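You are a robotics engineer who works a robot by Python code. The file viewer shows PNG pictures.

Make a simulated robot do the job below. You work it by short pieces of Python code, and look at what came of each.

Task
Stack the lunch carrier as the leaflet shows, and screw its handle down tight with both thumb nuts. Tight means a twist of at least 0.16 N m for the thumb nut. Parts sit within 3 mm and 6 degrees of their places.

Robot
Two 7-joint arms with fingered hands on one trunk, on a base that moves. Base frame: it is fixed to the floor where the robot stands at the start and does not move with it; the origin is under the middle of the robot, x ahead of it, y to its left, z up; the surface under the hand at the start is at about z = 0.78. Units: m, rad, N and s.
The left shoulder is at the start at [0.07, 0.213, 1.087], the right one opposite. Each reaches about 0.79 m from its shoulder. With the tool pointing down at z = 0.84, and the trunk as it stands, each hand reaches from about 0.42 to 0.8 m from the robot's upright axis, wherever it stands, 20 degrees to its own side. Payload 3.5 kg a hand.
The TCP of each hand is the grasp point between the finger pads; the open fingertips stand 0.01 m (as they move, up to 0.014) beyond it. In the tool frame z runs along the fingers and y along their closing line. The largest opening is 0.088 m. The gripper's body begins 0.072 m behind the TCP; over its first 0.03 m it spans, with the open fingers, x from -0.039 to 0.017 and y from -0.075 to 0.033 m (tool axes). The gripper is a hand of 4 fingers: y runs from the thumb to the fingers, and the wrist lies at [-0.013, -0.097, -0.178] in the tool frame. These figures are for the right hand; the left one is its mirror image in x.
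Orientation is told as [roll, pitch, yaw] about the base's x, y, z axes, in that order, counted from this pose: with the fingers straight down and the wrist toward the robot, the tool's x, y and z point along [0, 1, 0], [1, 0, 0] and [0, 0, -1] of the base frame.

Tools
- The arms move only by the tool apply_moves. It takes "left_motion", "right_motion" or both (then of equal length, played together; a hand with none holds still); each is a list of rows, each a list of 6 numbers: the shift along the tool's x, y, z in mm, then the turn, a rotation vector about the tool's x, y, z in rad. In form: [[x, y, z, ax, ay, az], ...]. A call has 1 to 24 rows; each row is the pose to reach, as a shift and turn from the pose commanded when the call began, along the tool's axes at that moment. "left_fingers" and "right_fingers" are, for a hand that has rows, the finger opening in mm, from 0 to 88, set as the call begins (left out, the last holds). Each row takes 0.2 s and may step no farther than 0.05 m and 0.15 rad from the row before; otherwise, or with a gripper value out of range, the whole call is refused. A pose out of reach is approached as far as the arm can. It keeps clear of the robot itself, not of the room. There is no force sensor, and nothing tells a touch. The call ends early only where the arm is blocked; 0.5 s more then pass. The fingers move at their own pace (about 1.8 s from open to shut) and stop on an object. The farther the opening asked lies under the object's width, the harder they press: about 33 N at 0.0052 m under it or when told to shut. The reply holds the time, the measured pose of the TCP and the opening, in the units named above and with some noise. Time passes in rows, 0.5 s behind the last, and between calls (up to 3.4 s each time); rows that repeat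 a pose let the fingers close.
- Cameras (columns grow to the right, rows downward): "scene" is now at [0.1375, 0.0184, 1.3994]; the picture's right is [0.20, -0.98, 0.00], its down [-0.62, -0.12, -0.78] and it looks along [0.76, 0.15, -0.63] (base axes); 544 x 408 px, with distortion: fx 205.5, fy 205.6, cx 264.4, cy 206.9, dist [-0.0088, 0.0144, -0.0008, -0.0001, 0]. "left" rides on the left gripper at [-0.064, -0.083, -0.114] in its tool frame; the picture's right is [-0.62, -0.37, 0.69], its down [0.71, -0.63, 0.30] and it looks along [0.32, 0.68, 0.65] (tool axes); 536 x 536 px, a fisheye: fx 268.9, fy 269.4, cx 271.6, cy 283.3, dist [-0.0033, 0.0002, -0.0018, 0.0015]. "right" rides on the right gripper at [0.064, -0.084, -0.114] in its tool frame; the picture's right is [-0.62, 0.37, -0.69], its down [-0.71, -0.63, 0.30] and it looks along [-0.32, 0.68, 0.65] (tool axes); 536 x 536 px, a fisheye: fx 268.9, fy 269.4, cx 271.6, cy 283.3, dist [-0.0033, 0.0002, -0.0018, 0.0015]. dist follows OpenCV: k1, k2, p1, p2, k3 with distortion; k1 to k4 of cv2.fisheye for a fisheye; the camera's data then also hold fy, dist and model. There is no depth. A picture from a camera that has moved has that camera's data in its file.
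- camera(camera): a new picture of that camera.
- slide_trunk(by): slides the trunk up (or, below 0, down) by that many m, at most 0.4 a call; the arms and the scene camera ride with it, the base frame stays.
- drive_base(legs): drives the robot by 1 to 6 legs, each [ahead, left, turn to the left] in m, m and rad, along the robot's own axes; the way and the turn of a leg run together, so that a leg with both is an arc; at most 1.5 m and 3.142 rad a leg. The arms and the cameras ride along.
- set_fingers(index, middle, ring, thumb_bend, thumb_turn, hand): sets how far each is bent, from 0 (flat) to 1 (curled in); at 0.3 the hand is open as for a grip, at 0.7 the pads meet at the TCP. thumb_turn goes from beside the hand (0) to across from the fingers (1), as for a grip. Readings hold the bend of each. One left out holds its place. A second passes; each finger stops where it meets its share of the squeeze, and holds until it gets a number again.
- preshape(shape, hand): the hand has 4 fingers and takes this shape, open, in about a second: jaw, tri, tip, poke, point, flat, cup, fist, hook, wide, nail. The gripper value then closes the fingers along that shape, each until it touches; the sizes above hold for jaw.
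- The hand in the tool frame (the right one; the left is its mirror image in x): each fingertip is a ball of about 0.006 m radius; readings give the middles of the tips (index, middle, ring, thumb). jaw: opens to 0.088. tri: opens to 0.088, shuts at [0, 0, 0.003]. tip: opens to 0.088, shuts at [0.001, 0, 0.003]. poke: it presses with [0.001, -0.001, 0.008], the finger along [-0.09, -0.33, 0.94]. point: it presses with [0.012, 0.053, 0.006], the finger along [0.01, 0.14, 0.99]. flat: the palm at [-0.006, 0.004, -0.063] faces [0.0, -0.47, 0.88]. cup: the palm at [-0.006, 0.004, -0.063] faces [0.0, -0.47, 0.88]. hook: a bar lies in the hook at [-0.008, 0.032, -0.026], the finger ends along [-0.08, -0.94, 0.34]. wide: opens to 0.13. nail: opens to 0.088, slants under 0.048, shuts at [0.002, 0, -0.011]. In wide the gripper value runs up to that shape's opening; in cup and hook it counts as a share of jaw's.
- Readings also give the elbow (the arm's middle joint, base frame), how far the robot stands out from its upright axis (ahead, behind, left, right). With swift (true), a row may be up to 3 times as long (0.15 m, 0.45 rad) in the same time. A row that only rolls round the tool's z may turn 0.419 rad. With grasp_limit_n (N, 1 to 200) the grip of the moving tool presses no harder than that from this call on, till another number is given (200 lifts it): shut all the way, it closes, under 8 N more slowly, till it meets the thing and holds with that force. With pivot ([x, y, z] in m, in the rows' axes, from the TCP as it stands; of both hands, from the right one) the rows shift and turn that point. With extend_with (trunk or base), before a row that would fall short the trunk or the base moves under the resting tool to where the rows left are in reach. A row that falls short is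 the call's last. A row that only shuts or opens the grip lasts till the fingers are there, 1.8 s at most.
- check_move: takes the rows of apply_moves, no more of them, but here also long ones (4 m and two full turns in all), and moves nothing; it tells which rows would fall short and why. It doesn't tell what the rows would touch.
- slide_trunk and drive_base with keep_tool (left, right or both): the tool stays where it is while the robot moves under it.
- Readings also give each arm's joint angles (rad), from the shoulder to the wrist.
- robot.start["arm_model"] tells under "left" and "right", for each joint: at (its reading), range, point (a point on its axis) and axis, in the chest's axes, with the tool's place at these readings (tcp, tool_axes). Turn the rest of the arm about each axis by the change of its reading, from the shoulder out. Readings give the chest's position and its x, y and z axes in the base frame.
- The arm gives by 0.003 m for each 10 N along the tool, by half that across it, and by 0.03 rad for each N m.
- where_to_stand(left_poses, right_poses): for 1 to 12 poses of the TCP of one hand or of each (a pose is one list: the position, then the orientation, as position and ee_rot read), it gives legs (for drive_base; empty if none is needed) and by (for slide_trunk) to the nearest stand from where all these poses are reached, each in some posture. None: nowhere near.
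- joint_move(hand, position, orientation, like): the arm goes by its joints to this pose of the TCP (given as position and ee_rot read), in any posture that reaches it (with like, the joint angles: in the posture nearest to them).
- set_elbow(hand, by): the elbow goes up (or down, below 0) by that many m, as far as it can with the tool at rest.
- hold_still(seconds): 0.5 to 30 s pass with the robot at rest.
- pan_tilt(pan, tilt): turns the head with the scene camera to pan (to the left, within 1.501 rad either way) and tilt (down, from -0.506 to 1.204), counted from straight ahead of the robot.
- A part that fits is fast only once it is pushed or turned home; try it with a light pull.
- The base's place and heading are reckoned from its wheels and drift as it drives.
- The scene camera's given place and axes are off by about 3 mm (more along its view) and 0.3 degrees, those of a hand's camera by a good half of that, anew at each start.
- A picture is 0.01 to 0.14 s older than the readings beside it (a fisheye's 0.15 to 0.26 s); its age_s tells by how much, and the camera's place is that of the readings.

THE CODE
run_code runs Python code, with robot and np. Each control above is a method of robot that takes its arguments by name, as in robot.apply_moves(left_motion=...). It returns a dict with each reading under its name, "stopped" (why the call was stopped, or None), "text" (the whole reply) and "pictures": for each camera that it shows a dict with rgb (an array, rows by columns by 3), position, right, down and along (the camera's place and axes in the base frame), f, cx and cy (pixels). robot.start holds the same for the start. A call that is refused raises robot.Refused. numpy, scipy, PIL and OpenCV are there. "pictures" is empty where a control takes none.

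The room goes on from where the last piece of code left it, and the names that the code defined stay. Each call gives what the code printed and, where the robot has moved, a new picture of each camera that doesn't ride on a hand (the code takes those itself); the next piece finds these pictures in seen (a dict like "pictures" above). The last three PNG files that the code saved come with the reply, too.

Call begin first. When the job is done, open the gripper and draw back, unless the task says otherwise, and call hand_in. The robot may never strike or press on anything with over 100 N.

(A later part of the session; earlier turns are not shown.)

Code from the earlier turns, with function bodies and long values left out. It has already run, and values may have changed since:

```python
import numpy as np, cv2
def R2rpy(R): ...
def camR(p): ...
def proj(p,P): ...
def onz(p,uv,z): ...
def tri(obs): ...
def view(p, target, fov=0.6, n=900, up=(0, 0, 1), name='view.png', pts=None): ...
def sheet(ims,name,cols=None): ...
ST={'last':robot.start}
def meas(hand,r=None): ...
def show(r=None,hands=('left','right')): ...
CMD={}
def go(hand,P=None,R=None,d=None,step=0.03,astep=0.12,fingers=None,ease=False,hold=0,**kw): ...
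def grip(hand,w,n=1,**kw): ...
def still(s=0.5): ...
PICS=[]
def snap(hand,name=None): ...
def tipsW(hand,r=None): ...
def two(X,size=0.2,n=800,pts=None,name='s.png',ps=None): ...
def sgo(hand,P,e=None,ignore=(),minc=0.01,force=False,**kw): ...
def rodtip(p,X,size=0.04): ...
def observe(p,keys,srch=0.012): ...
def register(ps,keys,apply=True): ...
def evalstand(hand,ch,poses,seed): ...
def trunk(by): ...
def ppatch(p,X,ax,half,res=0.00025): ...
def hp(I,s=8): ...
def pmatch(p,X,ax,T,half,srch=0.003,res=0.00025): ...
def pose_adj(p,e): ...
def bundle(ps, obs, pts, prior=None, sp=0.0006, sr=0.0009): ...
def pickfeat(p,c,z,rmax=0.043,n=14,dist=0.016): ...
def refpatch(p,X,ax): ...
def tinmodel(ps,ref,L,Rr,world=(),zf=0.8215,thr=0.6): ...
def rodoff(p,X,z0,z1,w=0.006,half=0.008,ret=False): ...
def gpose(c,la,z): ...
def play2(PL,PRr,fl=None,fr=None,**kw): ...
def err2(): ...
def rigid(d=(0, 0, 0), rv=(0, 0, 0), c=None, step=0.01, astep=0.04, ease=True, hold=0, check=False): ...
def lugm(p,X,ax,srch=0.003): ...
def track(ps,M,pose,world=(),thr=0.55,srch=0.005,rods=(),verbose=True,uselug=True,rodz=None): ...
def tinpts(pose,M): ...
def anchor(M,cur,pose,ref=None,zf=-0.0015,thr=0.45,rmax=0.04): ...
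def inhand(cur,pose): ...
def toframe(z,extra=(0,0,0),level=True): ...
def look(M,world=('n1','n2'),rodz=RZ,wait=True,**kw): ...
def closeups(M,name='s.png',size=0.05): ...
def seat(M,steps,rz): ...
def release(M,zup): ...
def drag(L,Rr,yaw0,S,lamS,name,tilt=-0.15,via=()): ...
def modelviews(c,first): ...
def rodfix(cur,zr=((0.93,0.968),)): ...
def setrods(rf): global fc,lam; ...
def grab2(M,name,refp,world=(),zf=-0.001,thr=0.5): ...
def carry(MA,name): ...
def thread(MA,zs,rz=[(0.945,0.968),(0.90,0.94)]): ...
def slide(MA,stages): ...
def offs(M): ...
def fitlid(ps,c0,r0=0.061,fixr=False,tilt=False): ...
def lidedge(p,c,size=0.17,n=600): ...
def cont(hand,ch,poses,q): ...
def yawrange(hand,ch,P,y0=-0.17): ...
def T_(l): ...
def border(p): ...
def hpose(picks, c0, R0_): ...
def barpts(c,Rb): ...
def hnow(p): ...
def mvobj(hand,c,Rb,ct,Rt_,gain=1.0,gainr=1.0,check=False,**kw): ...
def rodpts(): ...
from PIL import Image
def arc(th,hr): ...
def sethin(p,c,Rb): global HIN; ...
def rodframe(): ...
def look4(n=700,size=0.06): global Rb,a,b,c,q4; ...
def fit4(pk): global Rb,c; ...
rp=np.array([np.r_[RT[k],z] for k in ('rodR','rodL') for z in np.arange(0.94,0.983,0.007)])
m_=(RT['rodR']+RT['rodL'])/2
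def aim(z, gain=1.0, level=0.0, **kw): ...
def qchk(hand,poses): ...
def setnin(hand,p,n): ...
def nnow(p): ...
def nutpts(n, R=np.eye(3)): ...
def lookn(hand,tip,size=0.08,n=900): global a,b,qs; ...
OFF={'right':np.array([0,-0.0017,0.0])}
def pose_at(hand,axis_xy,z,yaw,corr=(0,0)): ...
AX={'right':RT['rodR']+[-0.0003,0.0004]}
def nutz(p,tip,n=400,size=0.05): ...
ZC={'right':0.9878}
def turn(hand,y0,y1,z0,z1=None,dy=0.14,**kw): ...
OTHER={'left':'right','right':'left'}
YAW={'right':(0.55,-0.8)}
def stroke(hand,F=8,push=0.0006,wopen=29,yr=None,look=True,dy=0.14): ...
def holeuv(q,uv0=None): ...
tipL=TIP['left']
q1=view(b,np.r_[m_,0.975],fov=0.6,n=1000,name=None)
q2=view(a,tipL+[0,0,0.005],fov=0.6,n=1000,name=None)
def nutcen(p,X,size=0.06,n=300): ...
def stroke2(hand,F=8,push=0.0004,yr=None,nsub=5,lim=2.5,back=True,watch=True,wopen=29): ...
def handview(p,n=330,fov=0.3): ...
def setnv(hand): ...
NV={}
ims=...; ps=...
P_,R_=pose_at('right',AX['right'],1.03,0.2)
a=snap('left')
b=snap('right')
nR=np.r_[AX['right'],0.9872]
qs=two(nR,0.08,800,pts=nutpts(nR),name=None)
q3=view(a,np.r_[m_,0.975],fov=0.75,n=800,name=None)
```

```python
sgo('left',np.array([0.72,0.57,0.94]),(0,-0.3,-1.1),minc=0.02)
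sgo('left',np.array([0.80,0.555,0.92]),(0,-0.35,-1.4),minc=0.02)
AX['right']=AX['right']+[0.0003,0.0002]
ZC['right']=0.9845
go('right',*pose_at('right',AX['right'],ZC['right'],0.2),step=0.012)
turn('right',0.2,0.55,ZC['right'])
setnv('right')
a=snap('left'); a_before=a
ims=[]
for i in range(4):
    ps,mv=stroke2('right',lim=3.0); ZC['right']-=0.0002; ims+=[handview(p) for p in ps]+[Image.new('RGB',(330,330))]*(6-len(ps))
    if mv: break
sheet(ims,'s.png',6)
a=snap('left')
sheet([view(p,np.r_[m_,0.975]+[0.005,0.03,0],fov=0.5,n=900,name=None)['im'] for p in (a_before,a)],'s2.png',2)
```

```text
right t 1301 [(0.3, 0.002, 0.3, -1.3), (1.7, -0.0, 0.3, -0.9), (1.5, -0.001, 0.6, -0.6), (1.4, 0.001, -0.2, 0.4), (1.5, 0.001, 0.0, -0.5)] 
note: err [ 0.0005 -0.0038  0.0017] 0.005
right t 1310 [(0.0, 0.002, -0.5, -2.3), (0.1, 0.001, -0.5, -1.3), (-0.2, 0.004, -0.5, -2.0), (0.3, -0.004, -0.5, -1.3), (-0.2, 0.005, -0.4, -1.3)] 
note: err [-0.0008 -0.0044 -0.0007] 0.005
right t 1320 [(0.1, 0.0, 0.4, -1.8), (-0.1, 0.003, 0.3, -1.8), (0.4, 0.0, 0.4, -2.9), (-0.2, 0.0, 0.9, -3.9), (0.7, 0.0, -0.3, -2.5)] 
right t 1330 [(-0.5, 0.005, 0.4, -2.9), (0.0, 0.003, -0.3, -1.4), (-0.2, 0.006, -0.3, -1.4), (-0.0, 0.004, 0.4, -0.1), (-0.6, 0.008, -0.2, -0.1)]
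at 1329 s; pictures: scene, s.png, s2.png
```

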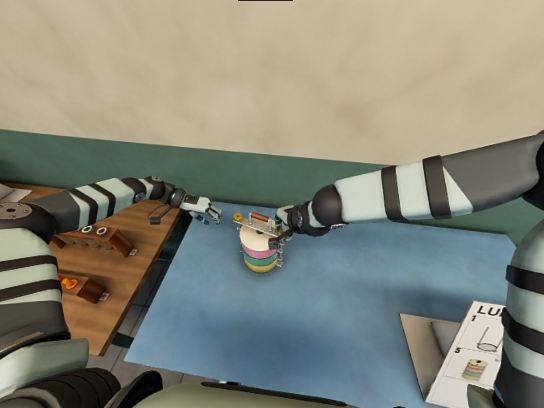

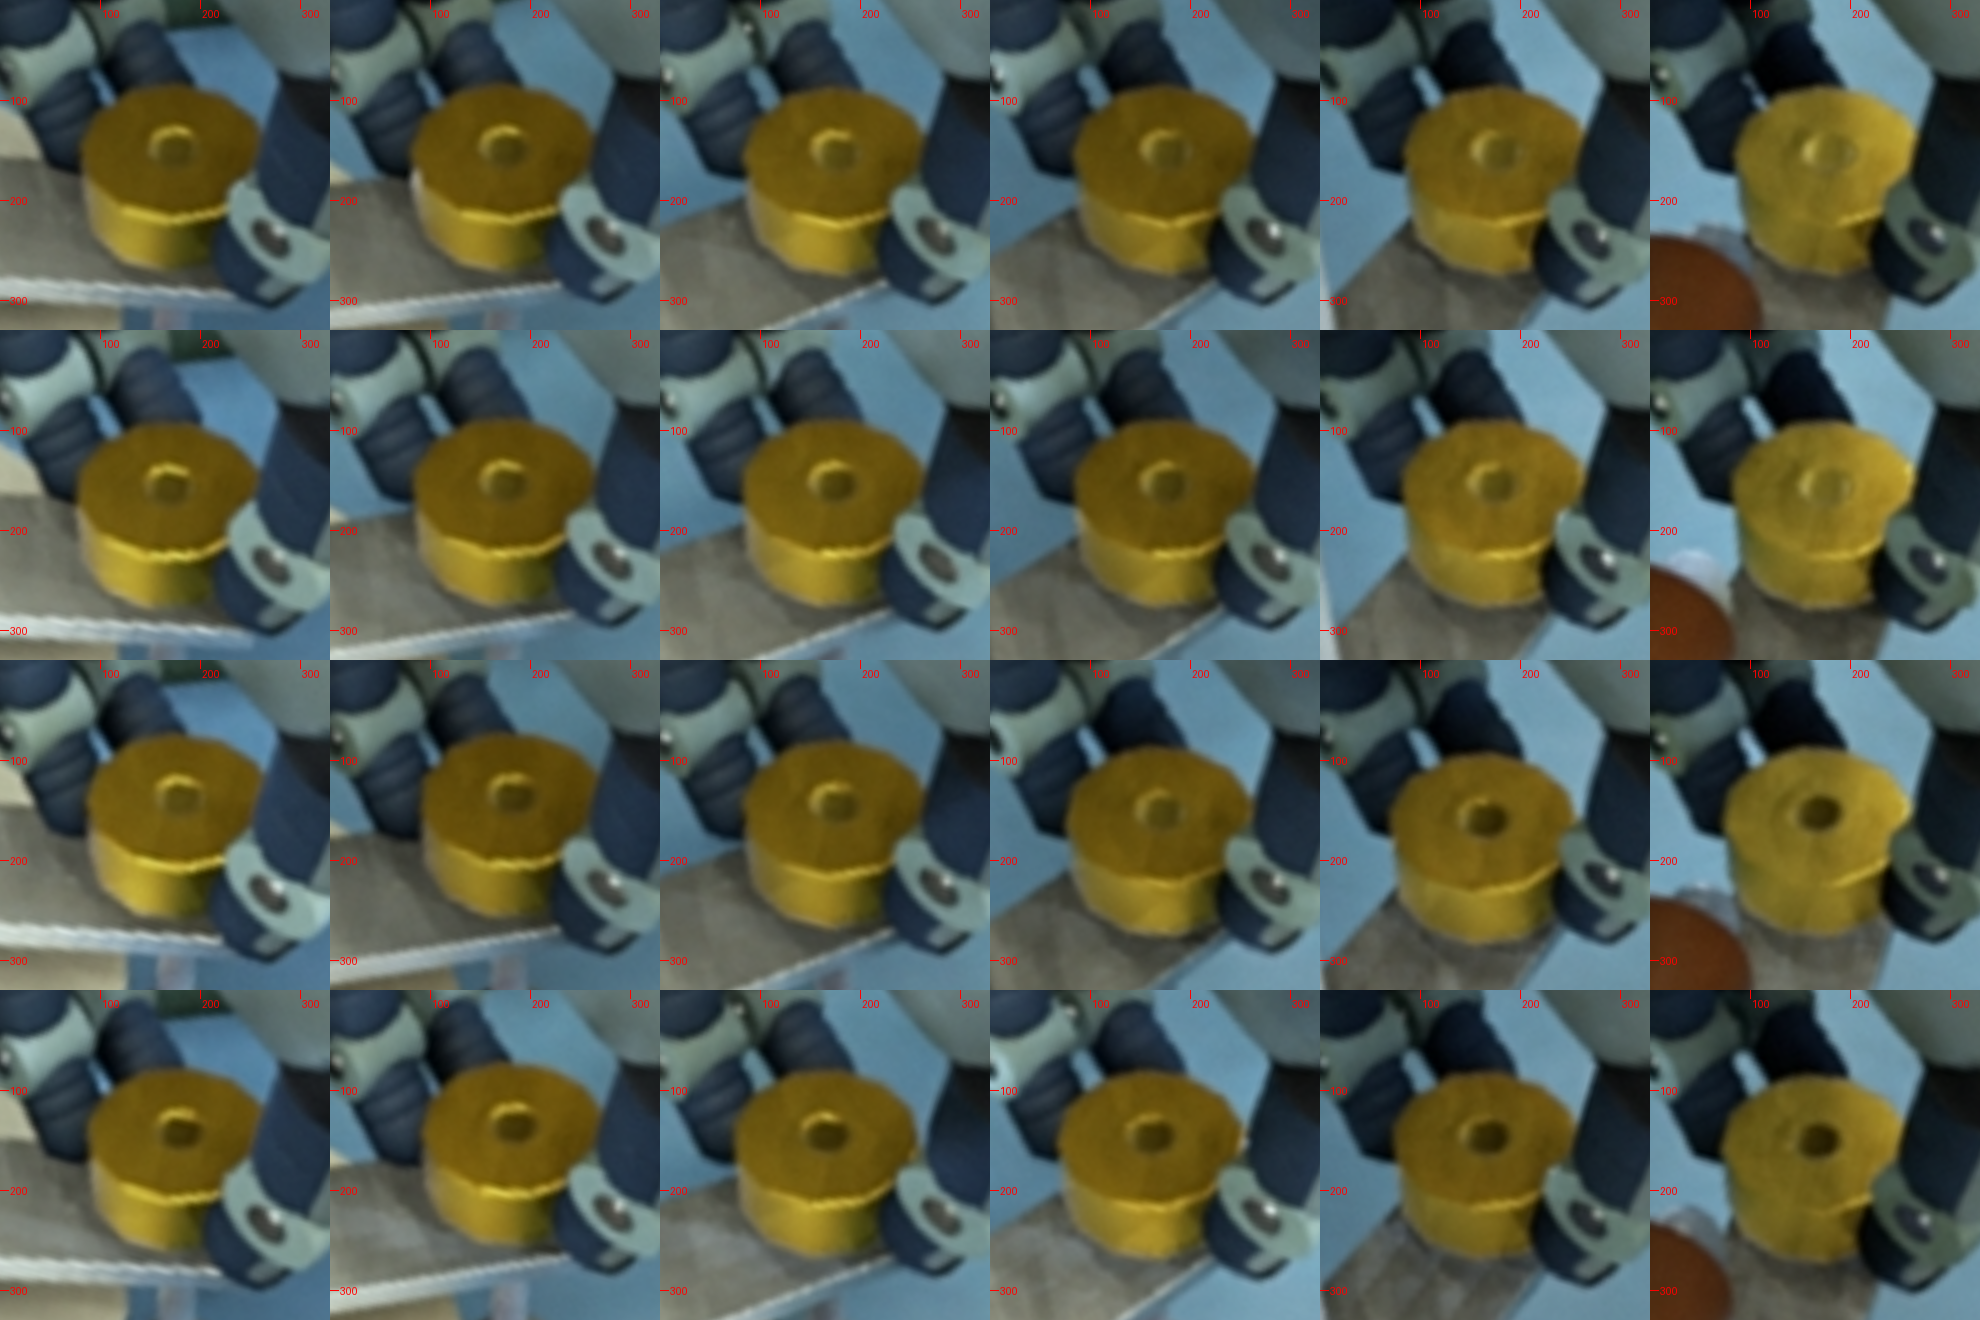

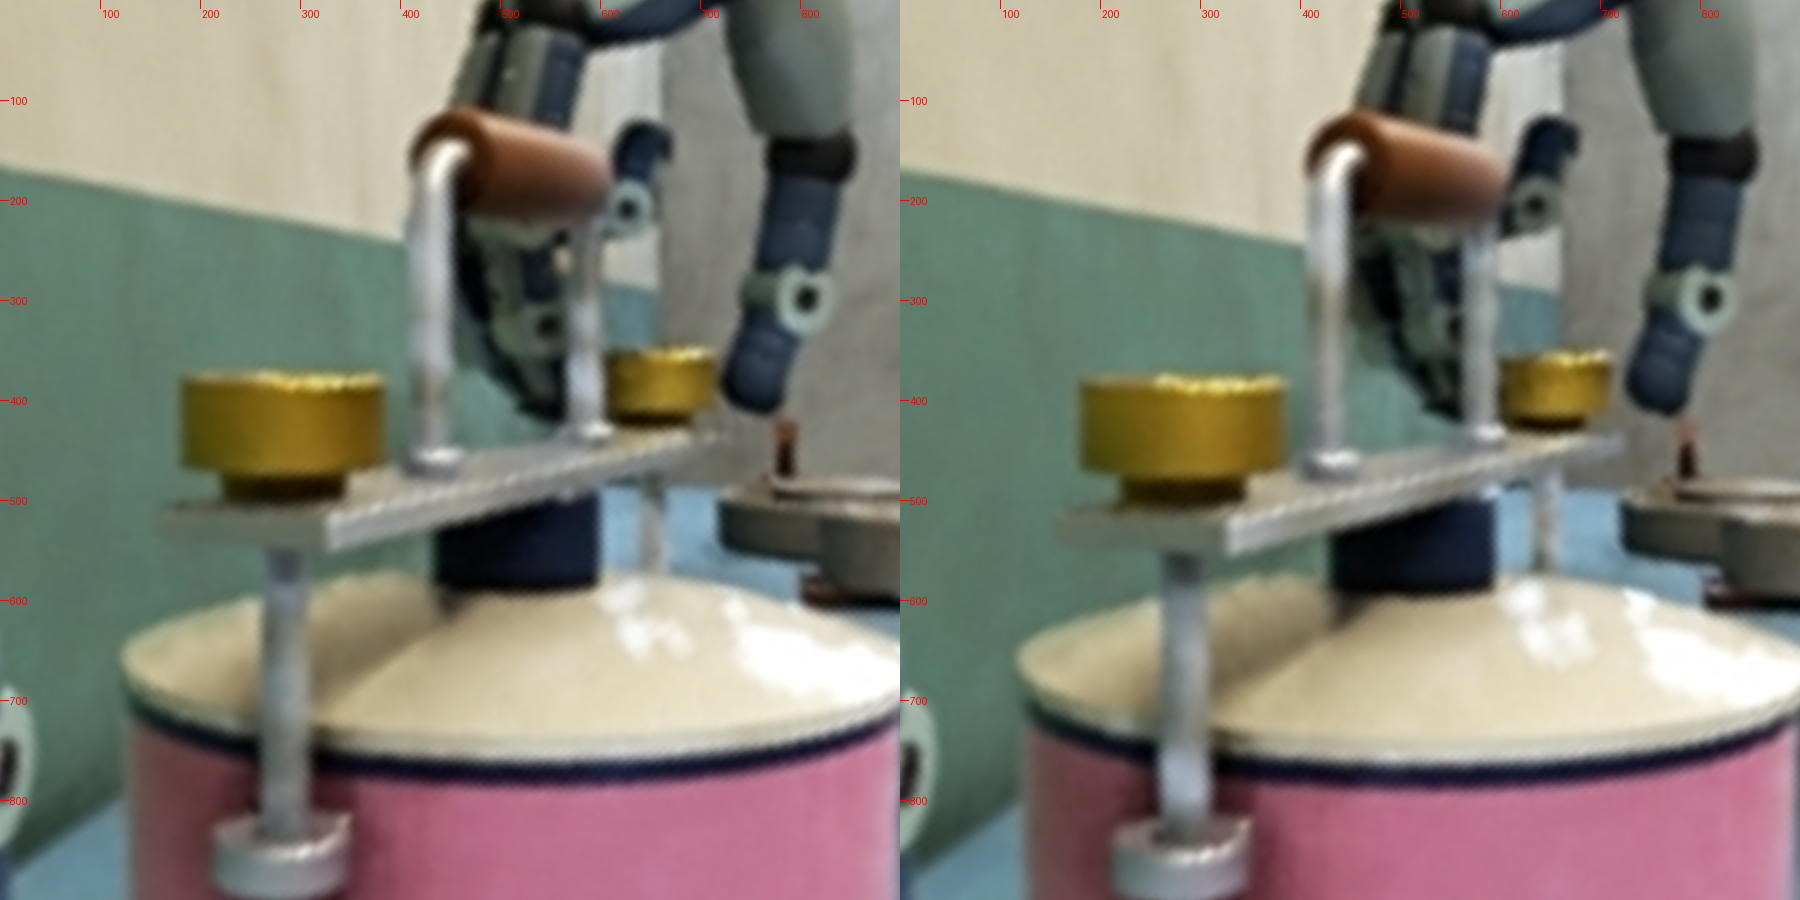

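```python
from scipy.ndimage import map_coordinates, gaussian_filter1d
def nutphase(p,axy,ztop,dbg=False):
    A=p['rgb'].astype(float); Y=(A[...,0]+0.5*A[...,1]-1.5*A[...,2])
    cam=p['position']; az=np.arctan2(cam[1]-axy[1],cam[0]-axy[0])
    cxy=np.array(axy,float); rr=np.arange(0.008,0.019,0.0001)
    for it in range(3):
        T=[];Rr=[];S=[]
        for side,(a0,a1,z) in enumerate(((az+np.pi-1.45,az+np.pi+1.45,ztop-0.0008),(az-1.25,az+1.25,ztop-0.0108))):
            for t in np.arange(a0,a1,0.035):
                P=np.c_[cxy[0]+rr*np.cos(t),cxy[1]+rr*np.sin(t),np.full(len(rr),z)]
                uv=proj(p,P); v=map_coordinates(Y,[uv[:,1],uv[:,0]],order=3,prefilter=False,mode='nearest')
                g=-gaussian_filter1d(v,2,order=1); i=np.argmax(g)
                if 5<i<len(rr)-6 and v[:i].max()>60 and v[i:].min()<35:
                    w=np.clip(g[max(i-10,0):i+11]-0.4*g[i],0,None); T.append(t); Rr.append((rr[max(i-10,0):i+11]*w).sum()/w.sum()); S.append(side)
        T=np.array(T);Rr=np.array(Rr)*1000;S=np.array(S)
        M=np.c_[S==0,S==1,np.cos(T),np.sin(T)].astype(float); ok=np.ones(len(T),bool)
        for k in range(6):
            x=np.linalg.lstsq(np.vstack([M[ok],[[3,0,0,0],[0,3,0,0]]]),np.r_[Rr[ok],39,39],rcond=None)[0]; e=Rr-M@x; ok=abs(e)<max(2.0/(k+1),0.7)
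        cxy=cxy+x[2:4]/1000
    M=np.c_[S==0,S==1,(S==0)*np.cos(T),(S==0)*np.sin(T),(S==1)*np.cos(T),(S==1)*np.sin(T),np.cos(12*T),np.sin(12*T)].astype(float)
    for k in range(3):
        x=np.linalg.lstsq(M[ok],Rr[ok],rcond=None)[0]; e=Rr-M@x; ok=abs(e)<0.3
    ph=np.degrees(np.arctan2(x[7],x[6]))/12%30
    return round(float(ph),1),round(float(np.hypot(x[6],x[7])),2),int(ok.sum()),cxy
rs=[p for p in PICS if p['hand']=='right' and 1293<p['t']<1331]
for p in rs:
    ph=nutphase(p,AX['right'],0.9865); yw=np.degrees(R2rpy(p['tcp'][1])[2])
    print(round(p['t'],1),'yaw',round(yw,1),'phase',ph[:3],'in hand',round((ph[0]-yw)%30,1),((ph[3]-AX['right'])*1000).round(1))
```

```text
1293.8 yaw 16.2 phase (10.6, 0.14, 132) in hand 24.4 [ 1.1 -0.1]
1294.7 yaw 0.6 phase (25.0, 0.15, 130) in hand 24.4 [-0.8 -1.1]
1295.4 yaw -15.0 phase (10.3, 0.13, 133) in hand 25.3 [-1.4 -1.9]
1296.1 yaw -30.3 phase (21.2, 0.14, 124) in hand 21.5 [-0.7 -3. ]
1297.3 yaw -45.8 phase (10.3, 0.17, 129) in hand 26.1 [-2.  -0.6]
1302.8 yaw 31.4 phase (9.7, 0.15, 126) in hand 8.3 [-1.1  0.4]
1303.7 yaw 16.2 phase (29.6, 0.14, 137) in hand 13.4 [-0.2 -0.6]
1304.6 yaw 0.6 phase (12.5, 0.15, 134) in hand 11.9 [-0.2 -1.4]
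1305.3 yaw -14.7 phase (27.7, 0.14, 135) in hand 12.4 [-0.7 -1.5]
1306.1 yaw -30.6 phase (11.3, 0.18, 131) in hand 11.9 [-2.3 -1.5]
1306.8 yaw -45.6 phase (26.5, 0.14, 131) in hand 12.1 [-2.3  0.2]
1312.6 yaw 31.5 phase (27.3, 0.15, 116) in hand 25.8 [1.  0.4]
1313.6 yaw 16.0 phase (22.0, 0.15, 125) in hand 6.0 [-0.3 -1.4]
1314.3 yaw 0.7 phase (19.1, 0.13, 131) in hand 18.4 [-0.8 -0.6]
1315.3 yaw -14.9 phase (16.2, 0.13, 135) in hand 1.1 [-1.2 -1.3]
1316.1 yaw -30.4 phase (15.7, 0.14, 144) in hand 16.1 [ 0.4 -1.9]
1317.0 yaw -45.8 phase (16.1, 0.16, 137) in hand 1.9 [-1.3 -1.7]
1322.2 yaw 31.5 phase (16.6, 0.11, 120) in hand 15.1 [ 1.3 -0.1]
1323.1 yaw 16.3 phase (17.7, 0.1, 131) in hand 1.4 [ 1.9 -2.2]
1323.9 yaw 0.7 phase (14.5, 0.13, 138) in hand 13.8 [ 0.8 -0.9]
1324.6 yaw -14.6 phase (14.2, 0.14, 129) in hand 28.8 [-0.7 -2.4]
1325.3 yaw -30.1 phase (13.3, 0.15, 128) in hand 13.4 [-0.6 -2.5]
1326.0 yaw -45.4 phase (12.7, 0.14, 128) in hand 28.1 [ 0.1 -1.7]
at 1329 s; pictures: none, as the robot has not moved
```

```python
def stroke3(hand,F,y0,y1,nsub=5,lim=3.0,watch=True,ztop=0.9865,wopen=29,yback=None):
    z=ZC[hand]; o=OTHER[hand]; OFF[hand]=np.array([0,-0.0015,0])
    yc=R2rpy(CMD[hand][1])[2]
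    if abs(yc-y0)>0.01: turn(hand,yc,y0,z,dy=0.2)
    else: go(hand,*pose_at(hand,AX[hand],z,y0))
    Xo=np.r_[AX[o],0.982]
    if watch: c0=nutcen(snap(o),Xo)
    p=snap(hand); ph=nutphase(p,AX[hand],ztop); print(hand,'F',F,'before: phase',ph[:2],'axis',((ph[3]-AX[hand])*1000).round(1)); cum=0; pp=ph[0]
    grip(hand,0,4,grasp_limit_n=F)
    ys_=np.linspace(y0,y1,nsub+1); ps=[]; moved=False; yes=[]
    for i in range(nsub+1):
        if i: turn(hand,ys_[i-1],ys_[i],z,dy=0.07)
        p=snap(hand); ps.append(p); yl=ys_[i]; e=R2rpy(meas(hand)[1]); ph=nutphase(p,AX[hand],ztop)
        ec=R2rpy(CMD[hand][1]); cum+=(ph[0]-pp+20)%30-20; pp=ph[0]
        d=nutcen(snap(o),Xo)-c0 if watch else np.zeros(2)
        tp=np.array(ST['last'][hand+'_fingertips'])
        if i: yes.append(e[2]-yl)
        print('  hand',round(np.degrees(yl-y0),1),'nut',round(cum,1),'amp',ph[1],'lag',round(e[2]-yl,3),'other nut',d.round(1),'tips x',(tp[[0,1,3],0]*1000).round(1),'w',ST['last'][hand+'_width'],'err',((meas(hand)[0]-CMD[hand][0])*1000).round(1))
        if abs(d[0])>lim: moved=True; break
    grip(hand,wopen,3); OFF[hand]=np.array([0,-0.0003,0])
    p=snap(hand); ph=nutphase(p,AX[hand],ztop); cum+=(ph[0]-pp+15)%30-15
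    print('  released: nut',round(cum,1),'phase',ph[0],'lag now',round(R2rpy(meas(hand)[1])[2]-yl,3),'mean lag',np.round(np.mean(yes[1:]),4) if len(yes)>1 else None,'other nut',(nutcen(snap(o),Xo)-c0).round(1) if watch else '','MOVED' if moved else '')
    return ps,moved
AX['right']=AX['right']+[-0.0002,-0.0008]
ps,mv=stroke3('right',14,0.35,-0.4,nsub=6)
sheet([handview(p) for p in ps],'s.png',4)
```

```text
right F 14 before: phase (18.4, 0.13) axis [1.  0.8]
  hand 0.0 nut -2.3 amp 0.17 lag 0.003 other nut [-0.   0.1] tips x [ 8.2 -6.8 -0.1] w 0.0184 err [-1.   0.2 -0.6]
  hand -7.2 nut -3.8 amp 0.14 lag 0.005 other nut [1.5 0.5] tips x [ 8.  -6.8 -1.9] w 0.0179 err [-0.6  0.7 -0.5]
  hand -14.3 nut -5.6 amp 0.15 lag 0.009 other nut [0.5 0.2] tips x [ 9.  -7.  -1.9] w 0.0178 err [-1.3  1.  -0.5]
  hand -21.5 nut -2.0 amp 0.14 lag 0.0 other nut [1.6 0.4] tips x [ 7.4 -8.2 -1.9] w 0.0171 err [-1.   0.5 -0.4]
  hand -28.6 nut -5.1 amp 0.15 lag 0.014 other nut [1.2 0.4] tips x [ 7.4 -8.2 -2.1] w 0.0178 err [-1.2  0.4 -0.7]
  hand -35.8 nut -10.1 amp 0.15 lag 0.003 other nut [1.3 0.3] tips x [ 9.  -7.7 -2. ] w 0.0183 err [-1.3 -0.1 -0.3]
  hand -43.0 nut -10.9 amp 0.16 lag 0.008 other nut [0.5 0.2] tips x [ 7.7 -7.5 -2. ] w 0.0183 err [-1.3 -2.2  0.2]
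  released: nut -9.2 phase 9.2 lag now 0.003 mean lag 0.0068 other nut [1.1 0.4]
at 1338 s; pictures: scene, s.png
```

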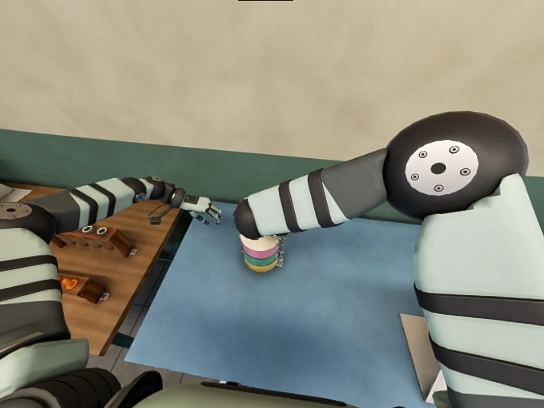

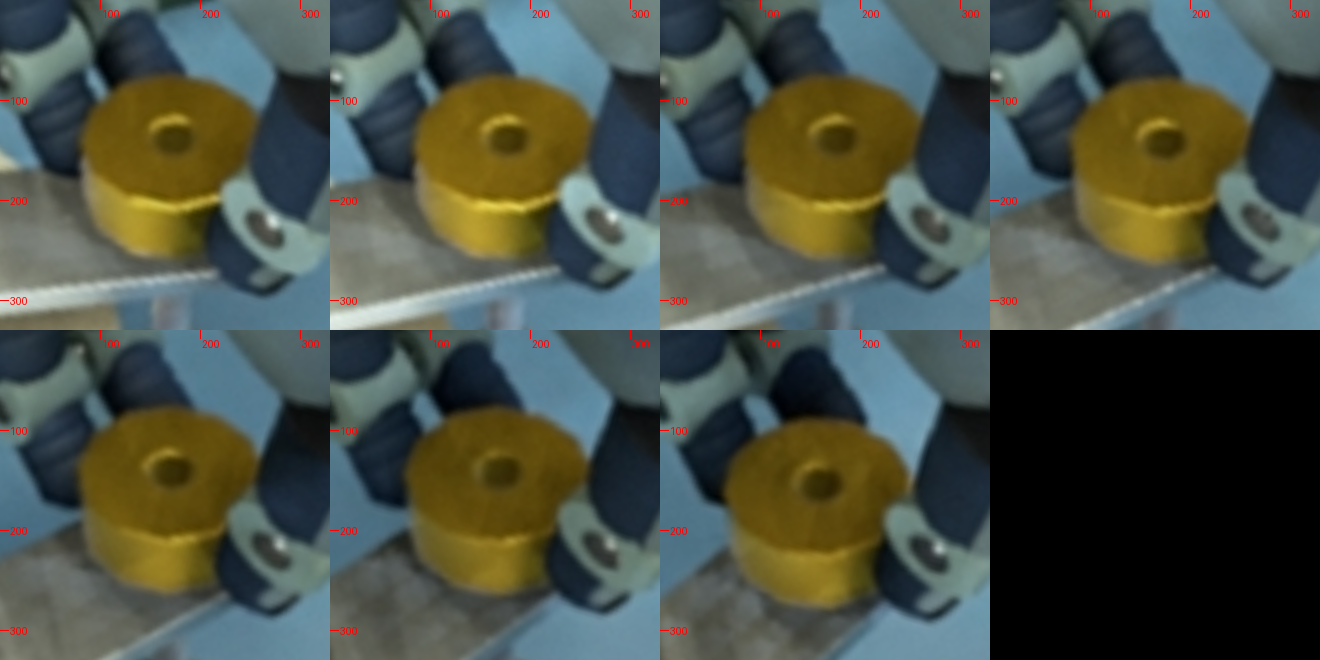

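```python
ZC['right']=0.9840
ps,mv=stroke3('right',24,0.4,-0.45,nsub=7)
sheet([handview(p) for p in ps],'s.png',4)
```

```text
right F 24 before: phase (10.8, 0.09) axis [0.7 1.8]
  hand 0.0 nut 1.1 amp 0.13 lag -0.0 other nut [0.1 0.2] tips x [ 7.6 -8.7 -0.2] w 0.0181 err [ 0.  -0.4  0.6]
  hand -7.0 nut -0.2 amp 0.12 lag -0.001 other nut [ 0.9 -0.5] tips x [ 8.  -9.2 -1.4] w 0.0167 err [-0.9 -0.9 -1.1]
  hand -13.9 nut -0.8 amp 0.16 lag 0.01 other nut [ 0.8 -0.6] tips x [ 8.1 -9.2 -3.6] w 0.0168 err [-0.2  0.9 -0.4]
  hand -20.9 nut -0.7 amp 0.14 lag 0.009 other nut [ 0.7 -0.4] tips x [ 9.6 -6.6 -3.6] w 0.0157 err [ 0.3 -0.2 -0.1]
  hand -27.8 nut -7.1 amp 0.12 lag 0.012 other nut [ 0.2 -0.5] tips x [ 9.1 -6.6 -3.6] w 0.0157 err [-1.6 -0.1  0. ]
note: err [-0.0011 -0.0043 -0.0029] 0.007
  hand -34.8 nut -10.8 amp 0.0 lag 0.003 other nut [-8.4 -1.6] tips x [ 3.6 -8.4  8.1] w 0.0149 err [-1.1 -4.3 -2.9]
  released: nut -10.8 phase 0.0 lag now 0.002 mean lag 0.0085 other nut [-3.4 -0.2] MOVED
at 1348 s; pictures: scene, s.png
```

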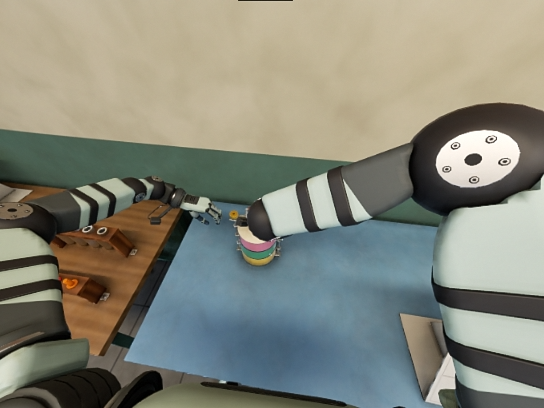

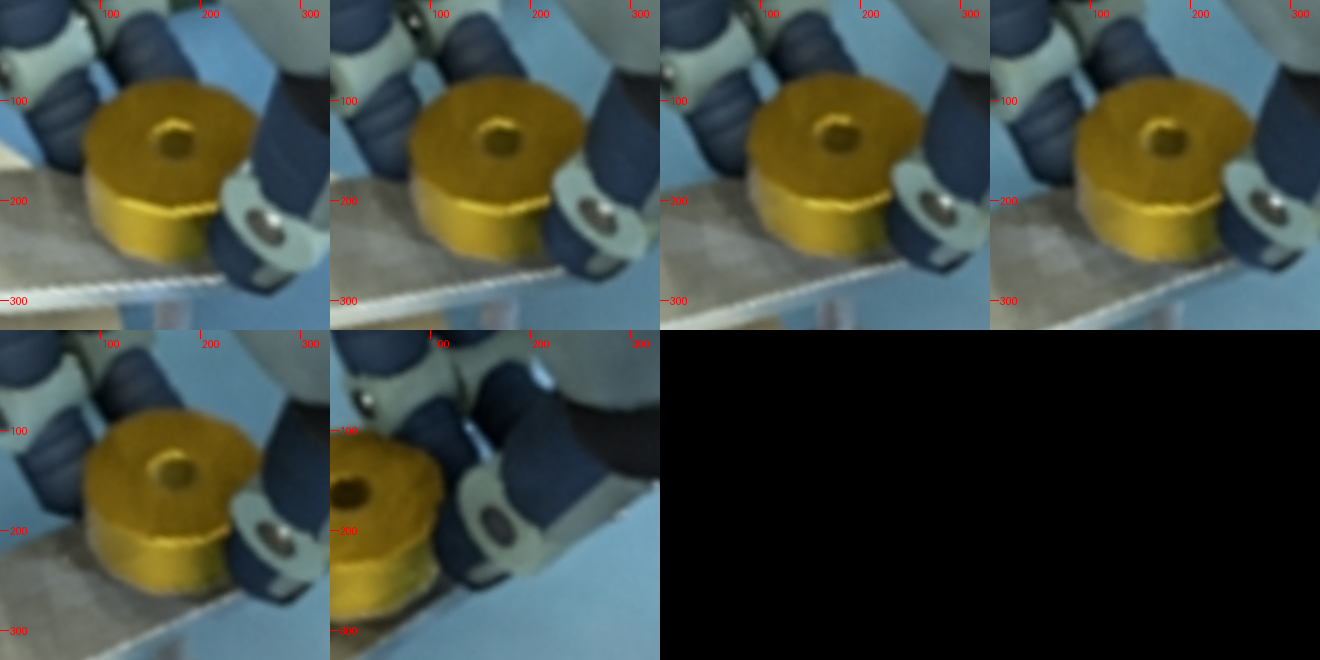

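```python
a=snap('left'); b=snap('right'); s_=snap('scene')
X=np.r_[m_,0.90]
ims=[view(a,X,fov=1.1,n=800,name=None,pts=rp)['im'],view(b,np.r_[AX['right'],0.96]+[0,0.02,0],fov=1.2,n=800,name=None,pts=rp)['im'],view(s_,X,fov=0.45,n=800,name=None,pts=rp)['im'],Image.fromarray(b['rgb']).resize((800,800))]
sheet(ims,'s.png',2)
show(hands=('left','right')); print(ST['last']['right_fingertips'],meas('right')[0]-CMD['right'][0])
```

```text
left p [0.7997 0.5535 0.9201] rpy [-0.001 -0.348 -1.395] w 0.0286 q [ 1.78   0.864  0.834  1.292  0.143 -1.031 -2.025] elb [0.5244 0.7154 1.1973]
right p [0.7653 0.3078 0.9832] rpy [ 0.    -0.002 -0.205] w 0.0311 q [ 2.34  -0.141  0.951  1.918  1.1   -0.016  0.695] elb [0.6084 0.1504 1.362 ]
t 1347.8 base [0.3027, 0.2578, 0.13] chest [0.3057, 0.2626, 1.1714]
[[0.0069, 0.022, 0.003], [-0.0068, 0.0207, 0.0032], [-0.0211, -0.0058, -0.0469], [0.0003, -0.0206, 0.0017]] [-0.0019 -0.0019 -0.0008]
at 1348 s; pictures: s.png
```

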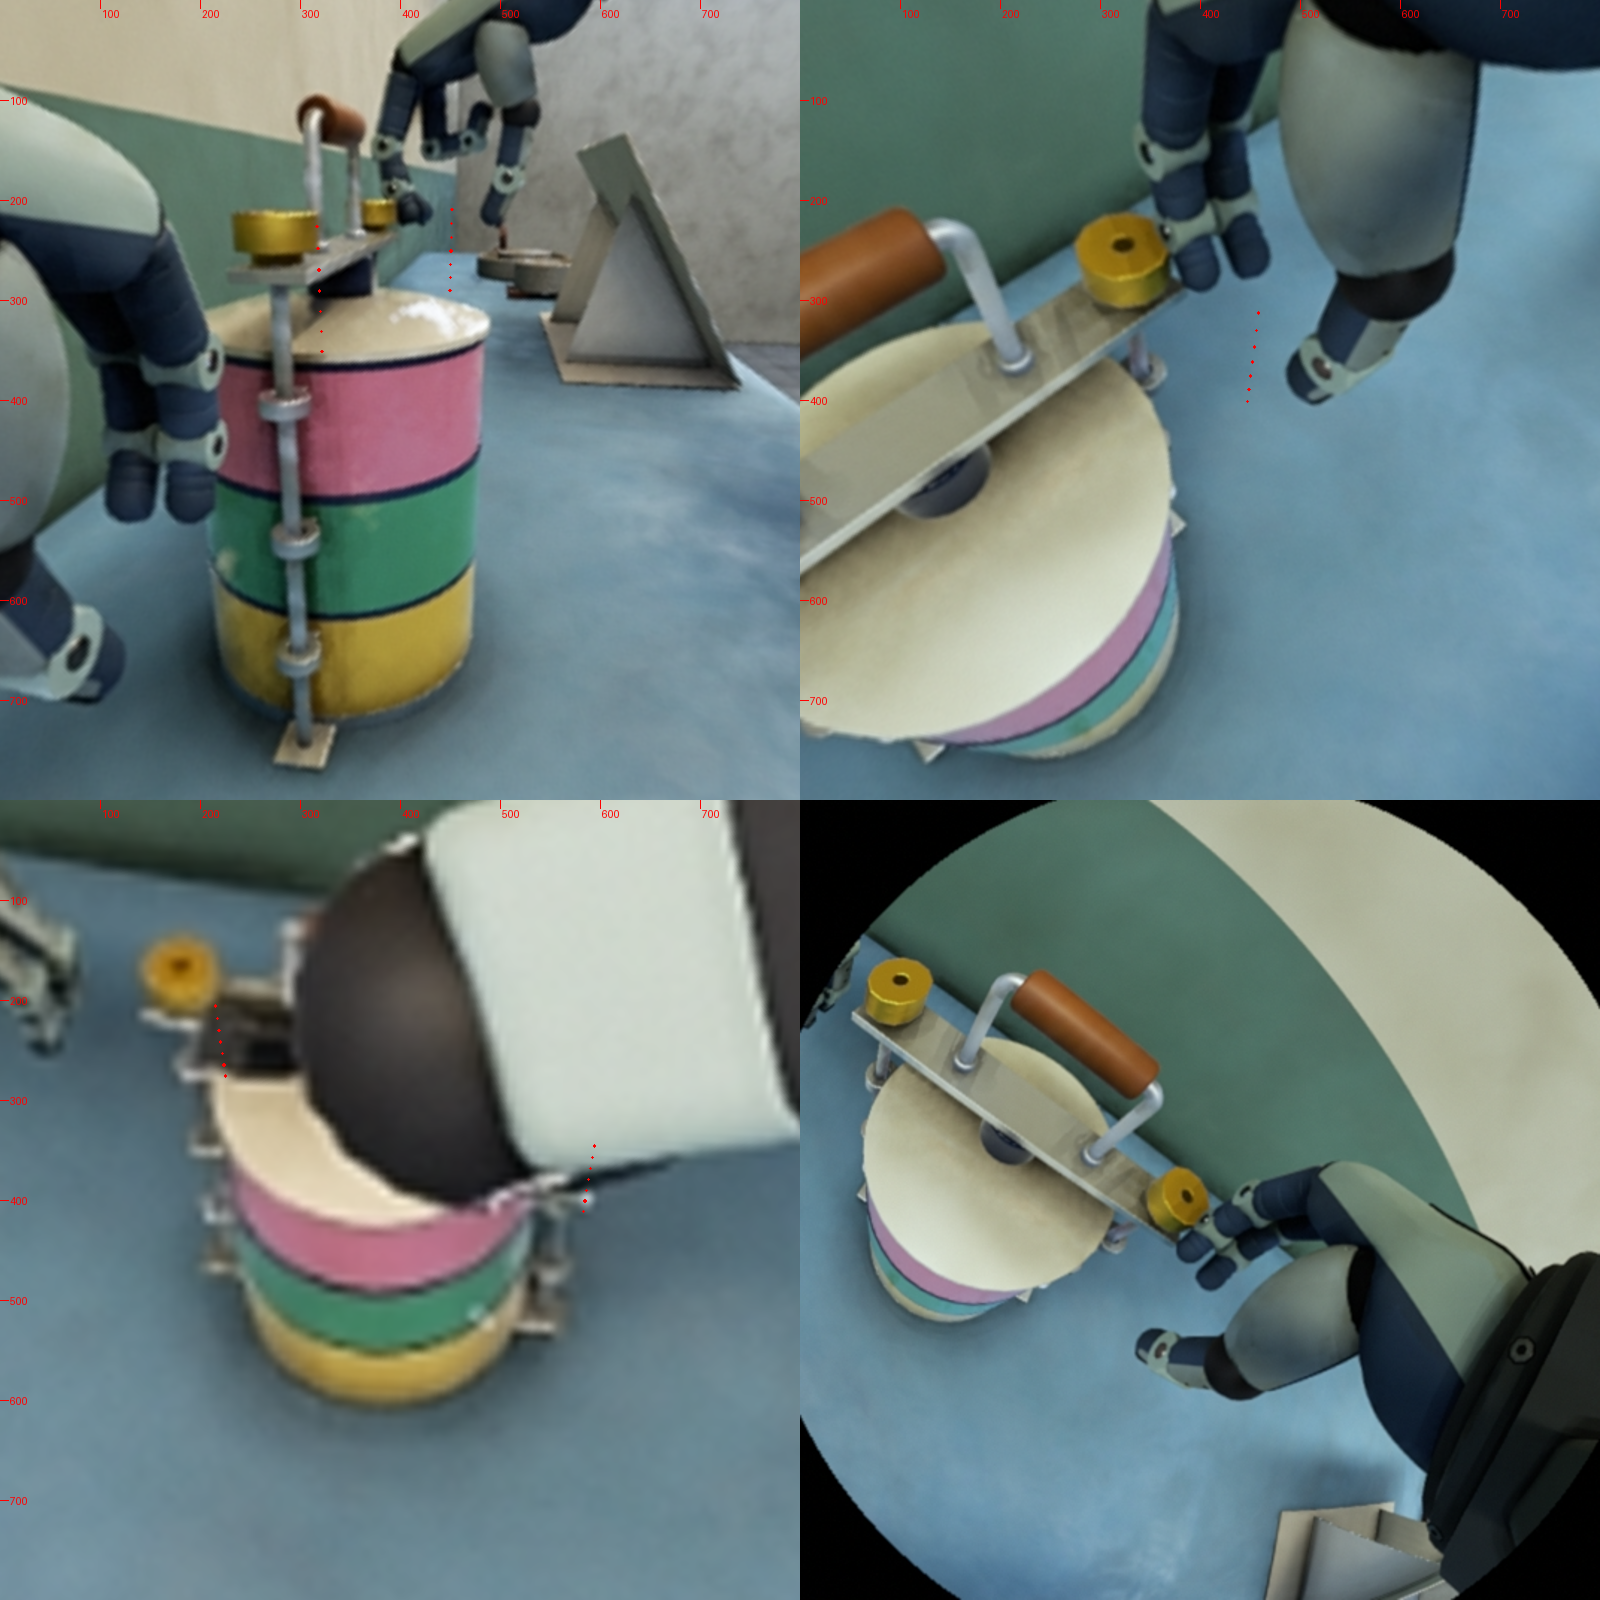

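```python
qa=view(a,X,fov=1.1,n=800,name=None); qb=view(b,np.r_[AX['right'],0.96]+[0,0.02,0],fov=1.2,n=800,name=None); qsn=view(s_,X,fov=0.45,n=800,name=None)
k=536/800
print('nutR',tri([(qa,(380,200)),(qb,(322,244))]))
print('nutL',tri([(qa,(275,213)),(b,(100*k,180*k)),(qsn,(180,165))]))
print('footL',onz(qa,(304,742),0.786))
print('footR',onz(qsn,(541,522),0.786))
print(tipsW('right'))
qs=two(np.array([0.79,0.325,0.985]),0.09,800,ps=[a,b])
```

```text
nutR (array([0.8012, 0.3256, 0.988 ]), [[-2.4, -2.0], [3.8, 4.6]])
nutL (array([0.7965, 0.4682, 0.9871]), [[-1.6, -0.9], [1.7, -2.1], [-0.5, 5.5]])
footL [0.7949 0.4727 0.786 ]
footR [0.8008 0.3232 0.786 ]
[[0.7882 0.3101 0.9802]
 [0.7842 0.2969 0.98  ]
 [0.7552 0.2883 1.0301]
 [0.7452 0.3123 0.9815]]
at 1348 s; pictures: s.png
```

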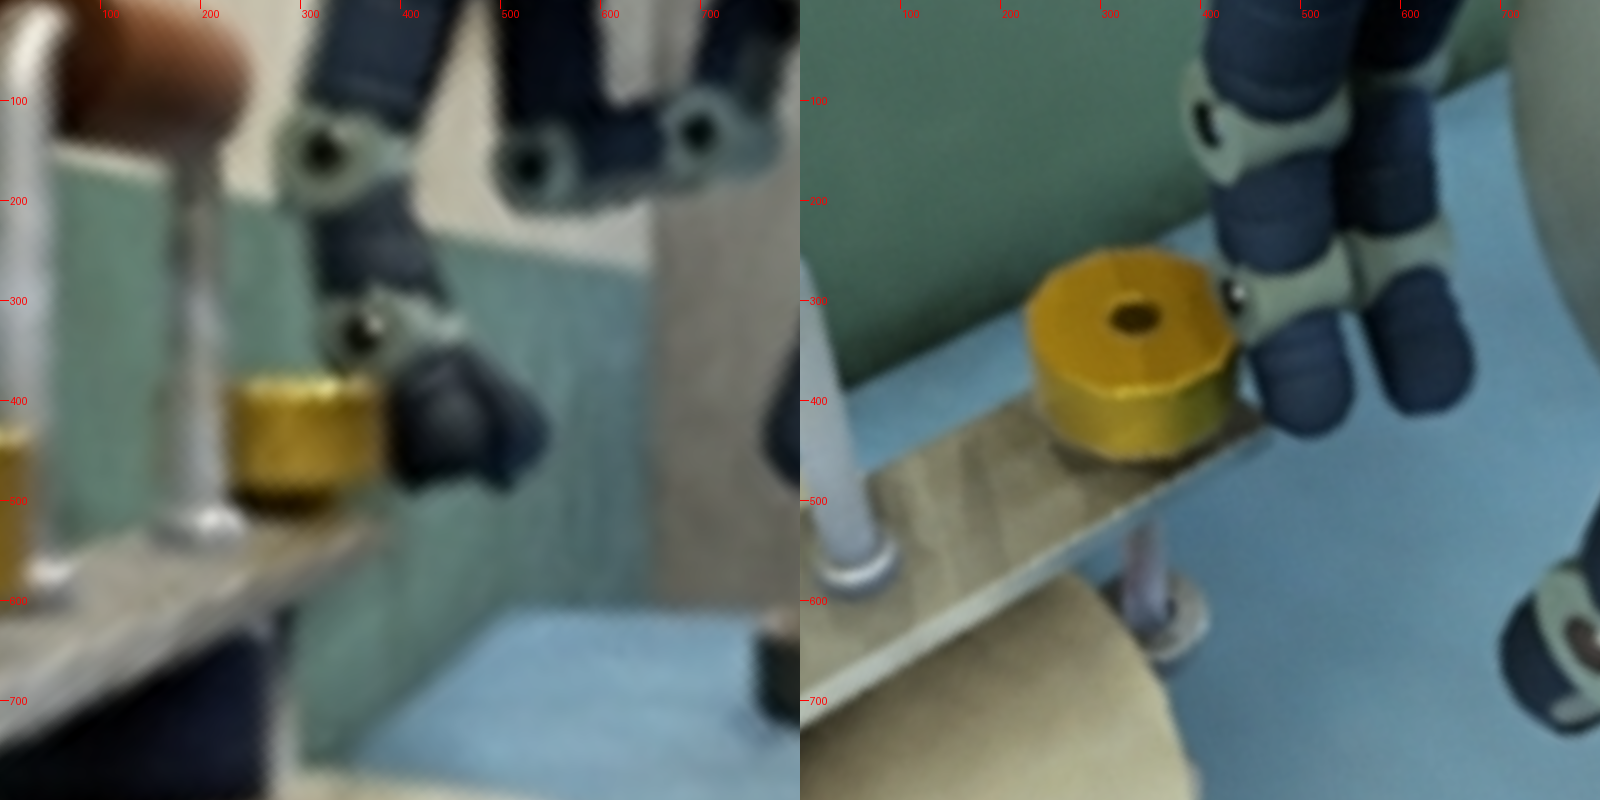

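```python
still(1.0)
a1=snap('left'); b1=snap('right')
go('right',d=[-0.006,-0.012,0.002],step=0.004)
go('right',d=[-0.005,-0.005,0.045],step=0.012)
still(1.0)
a=snap('left'); b=snap('right')
X=np.array([0.799,0.397,0.975])
qs=two(X,0.2,800,ps=[a1,b1,a,b],name=None)
sheet([q['im'] for q in qs],'s.png',2)
```

```text
at 1352 s; pictures: scene, s.png
```

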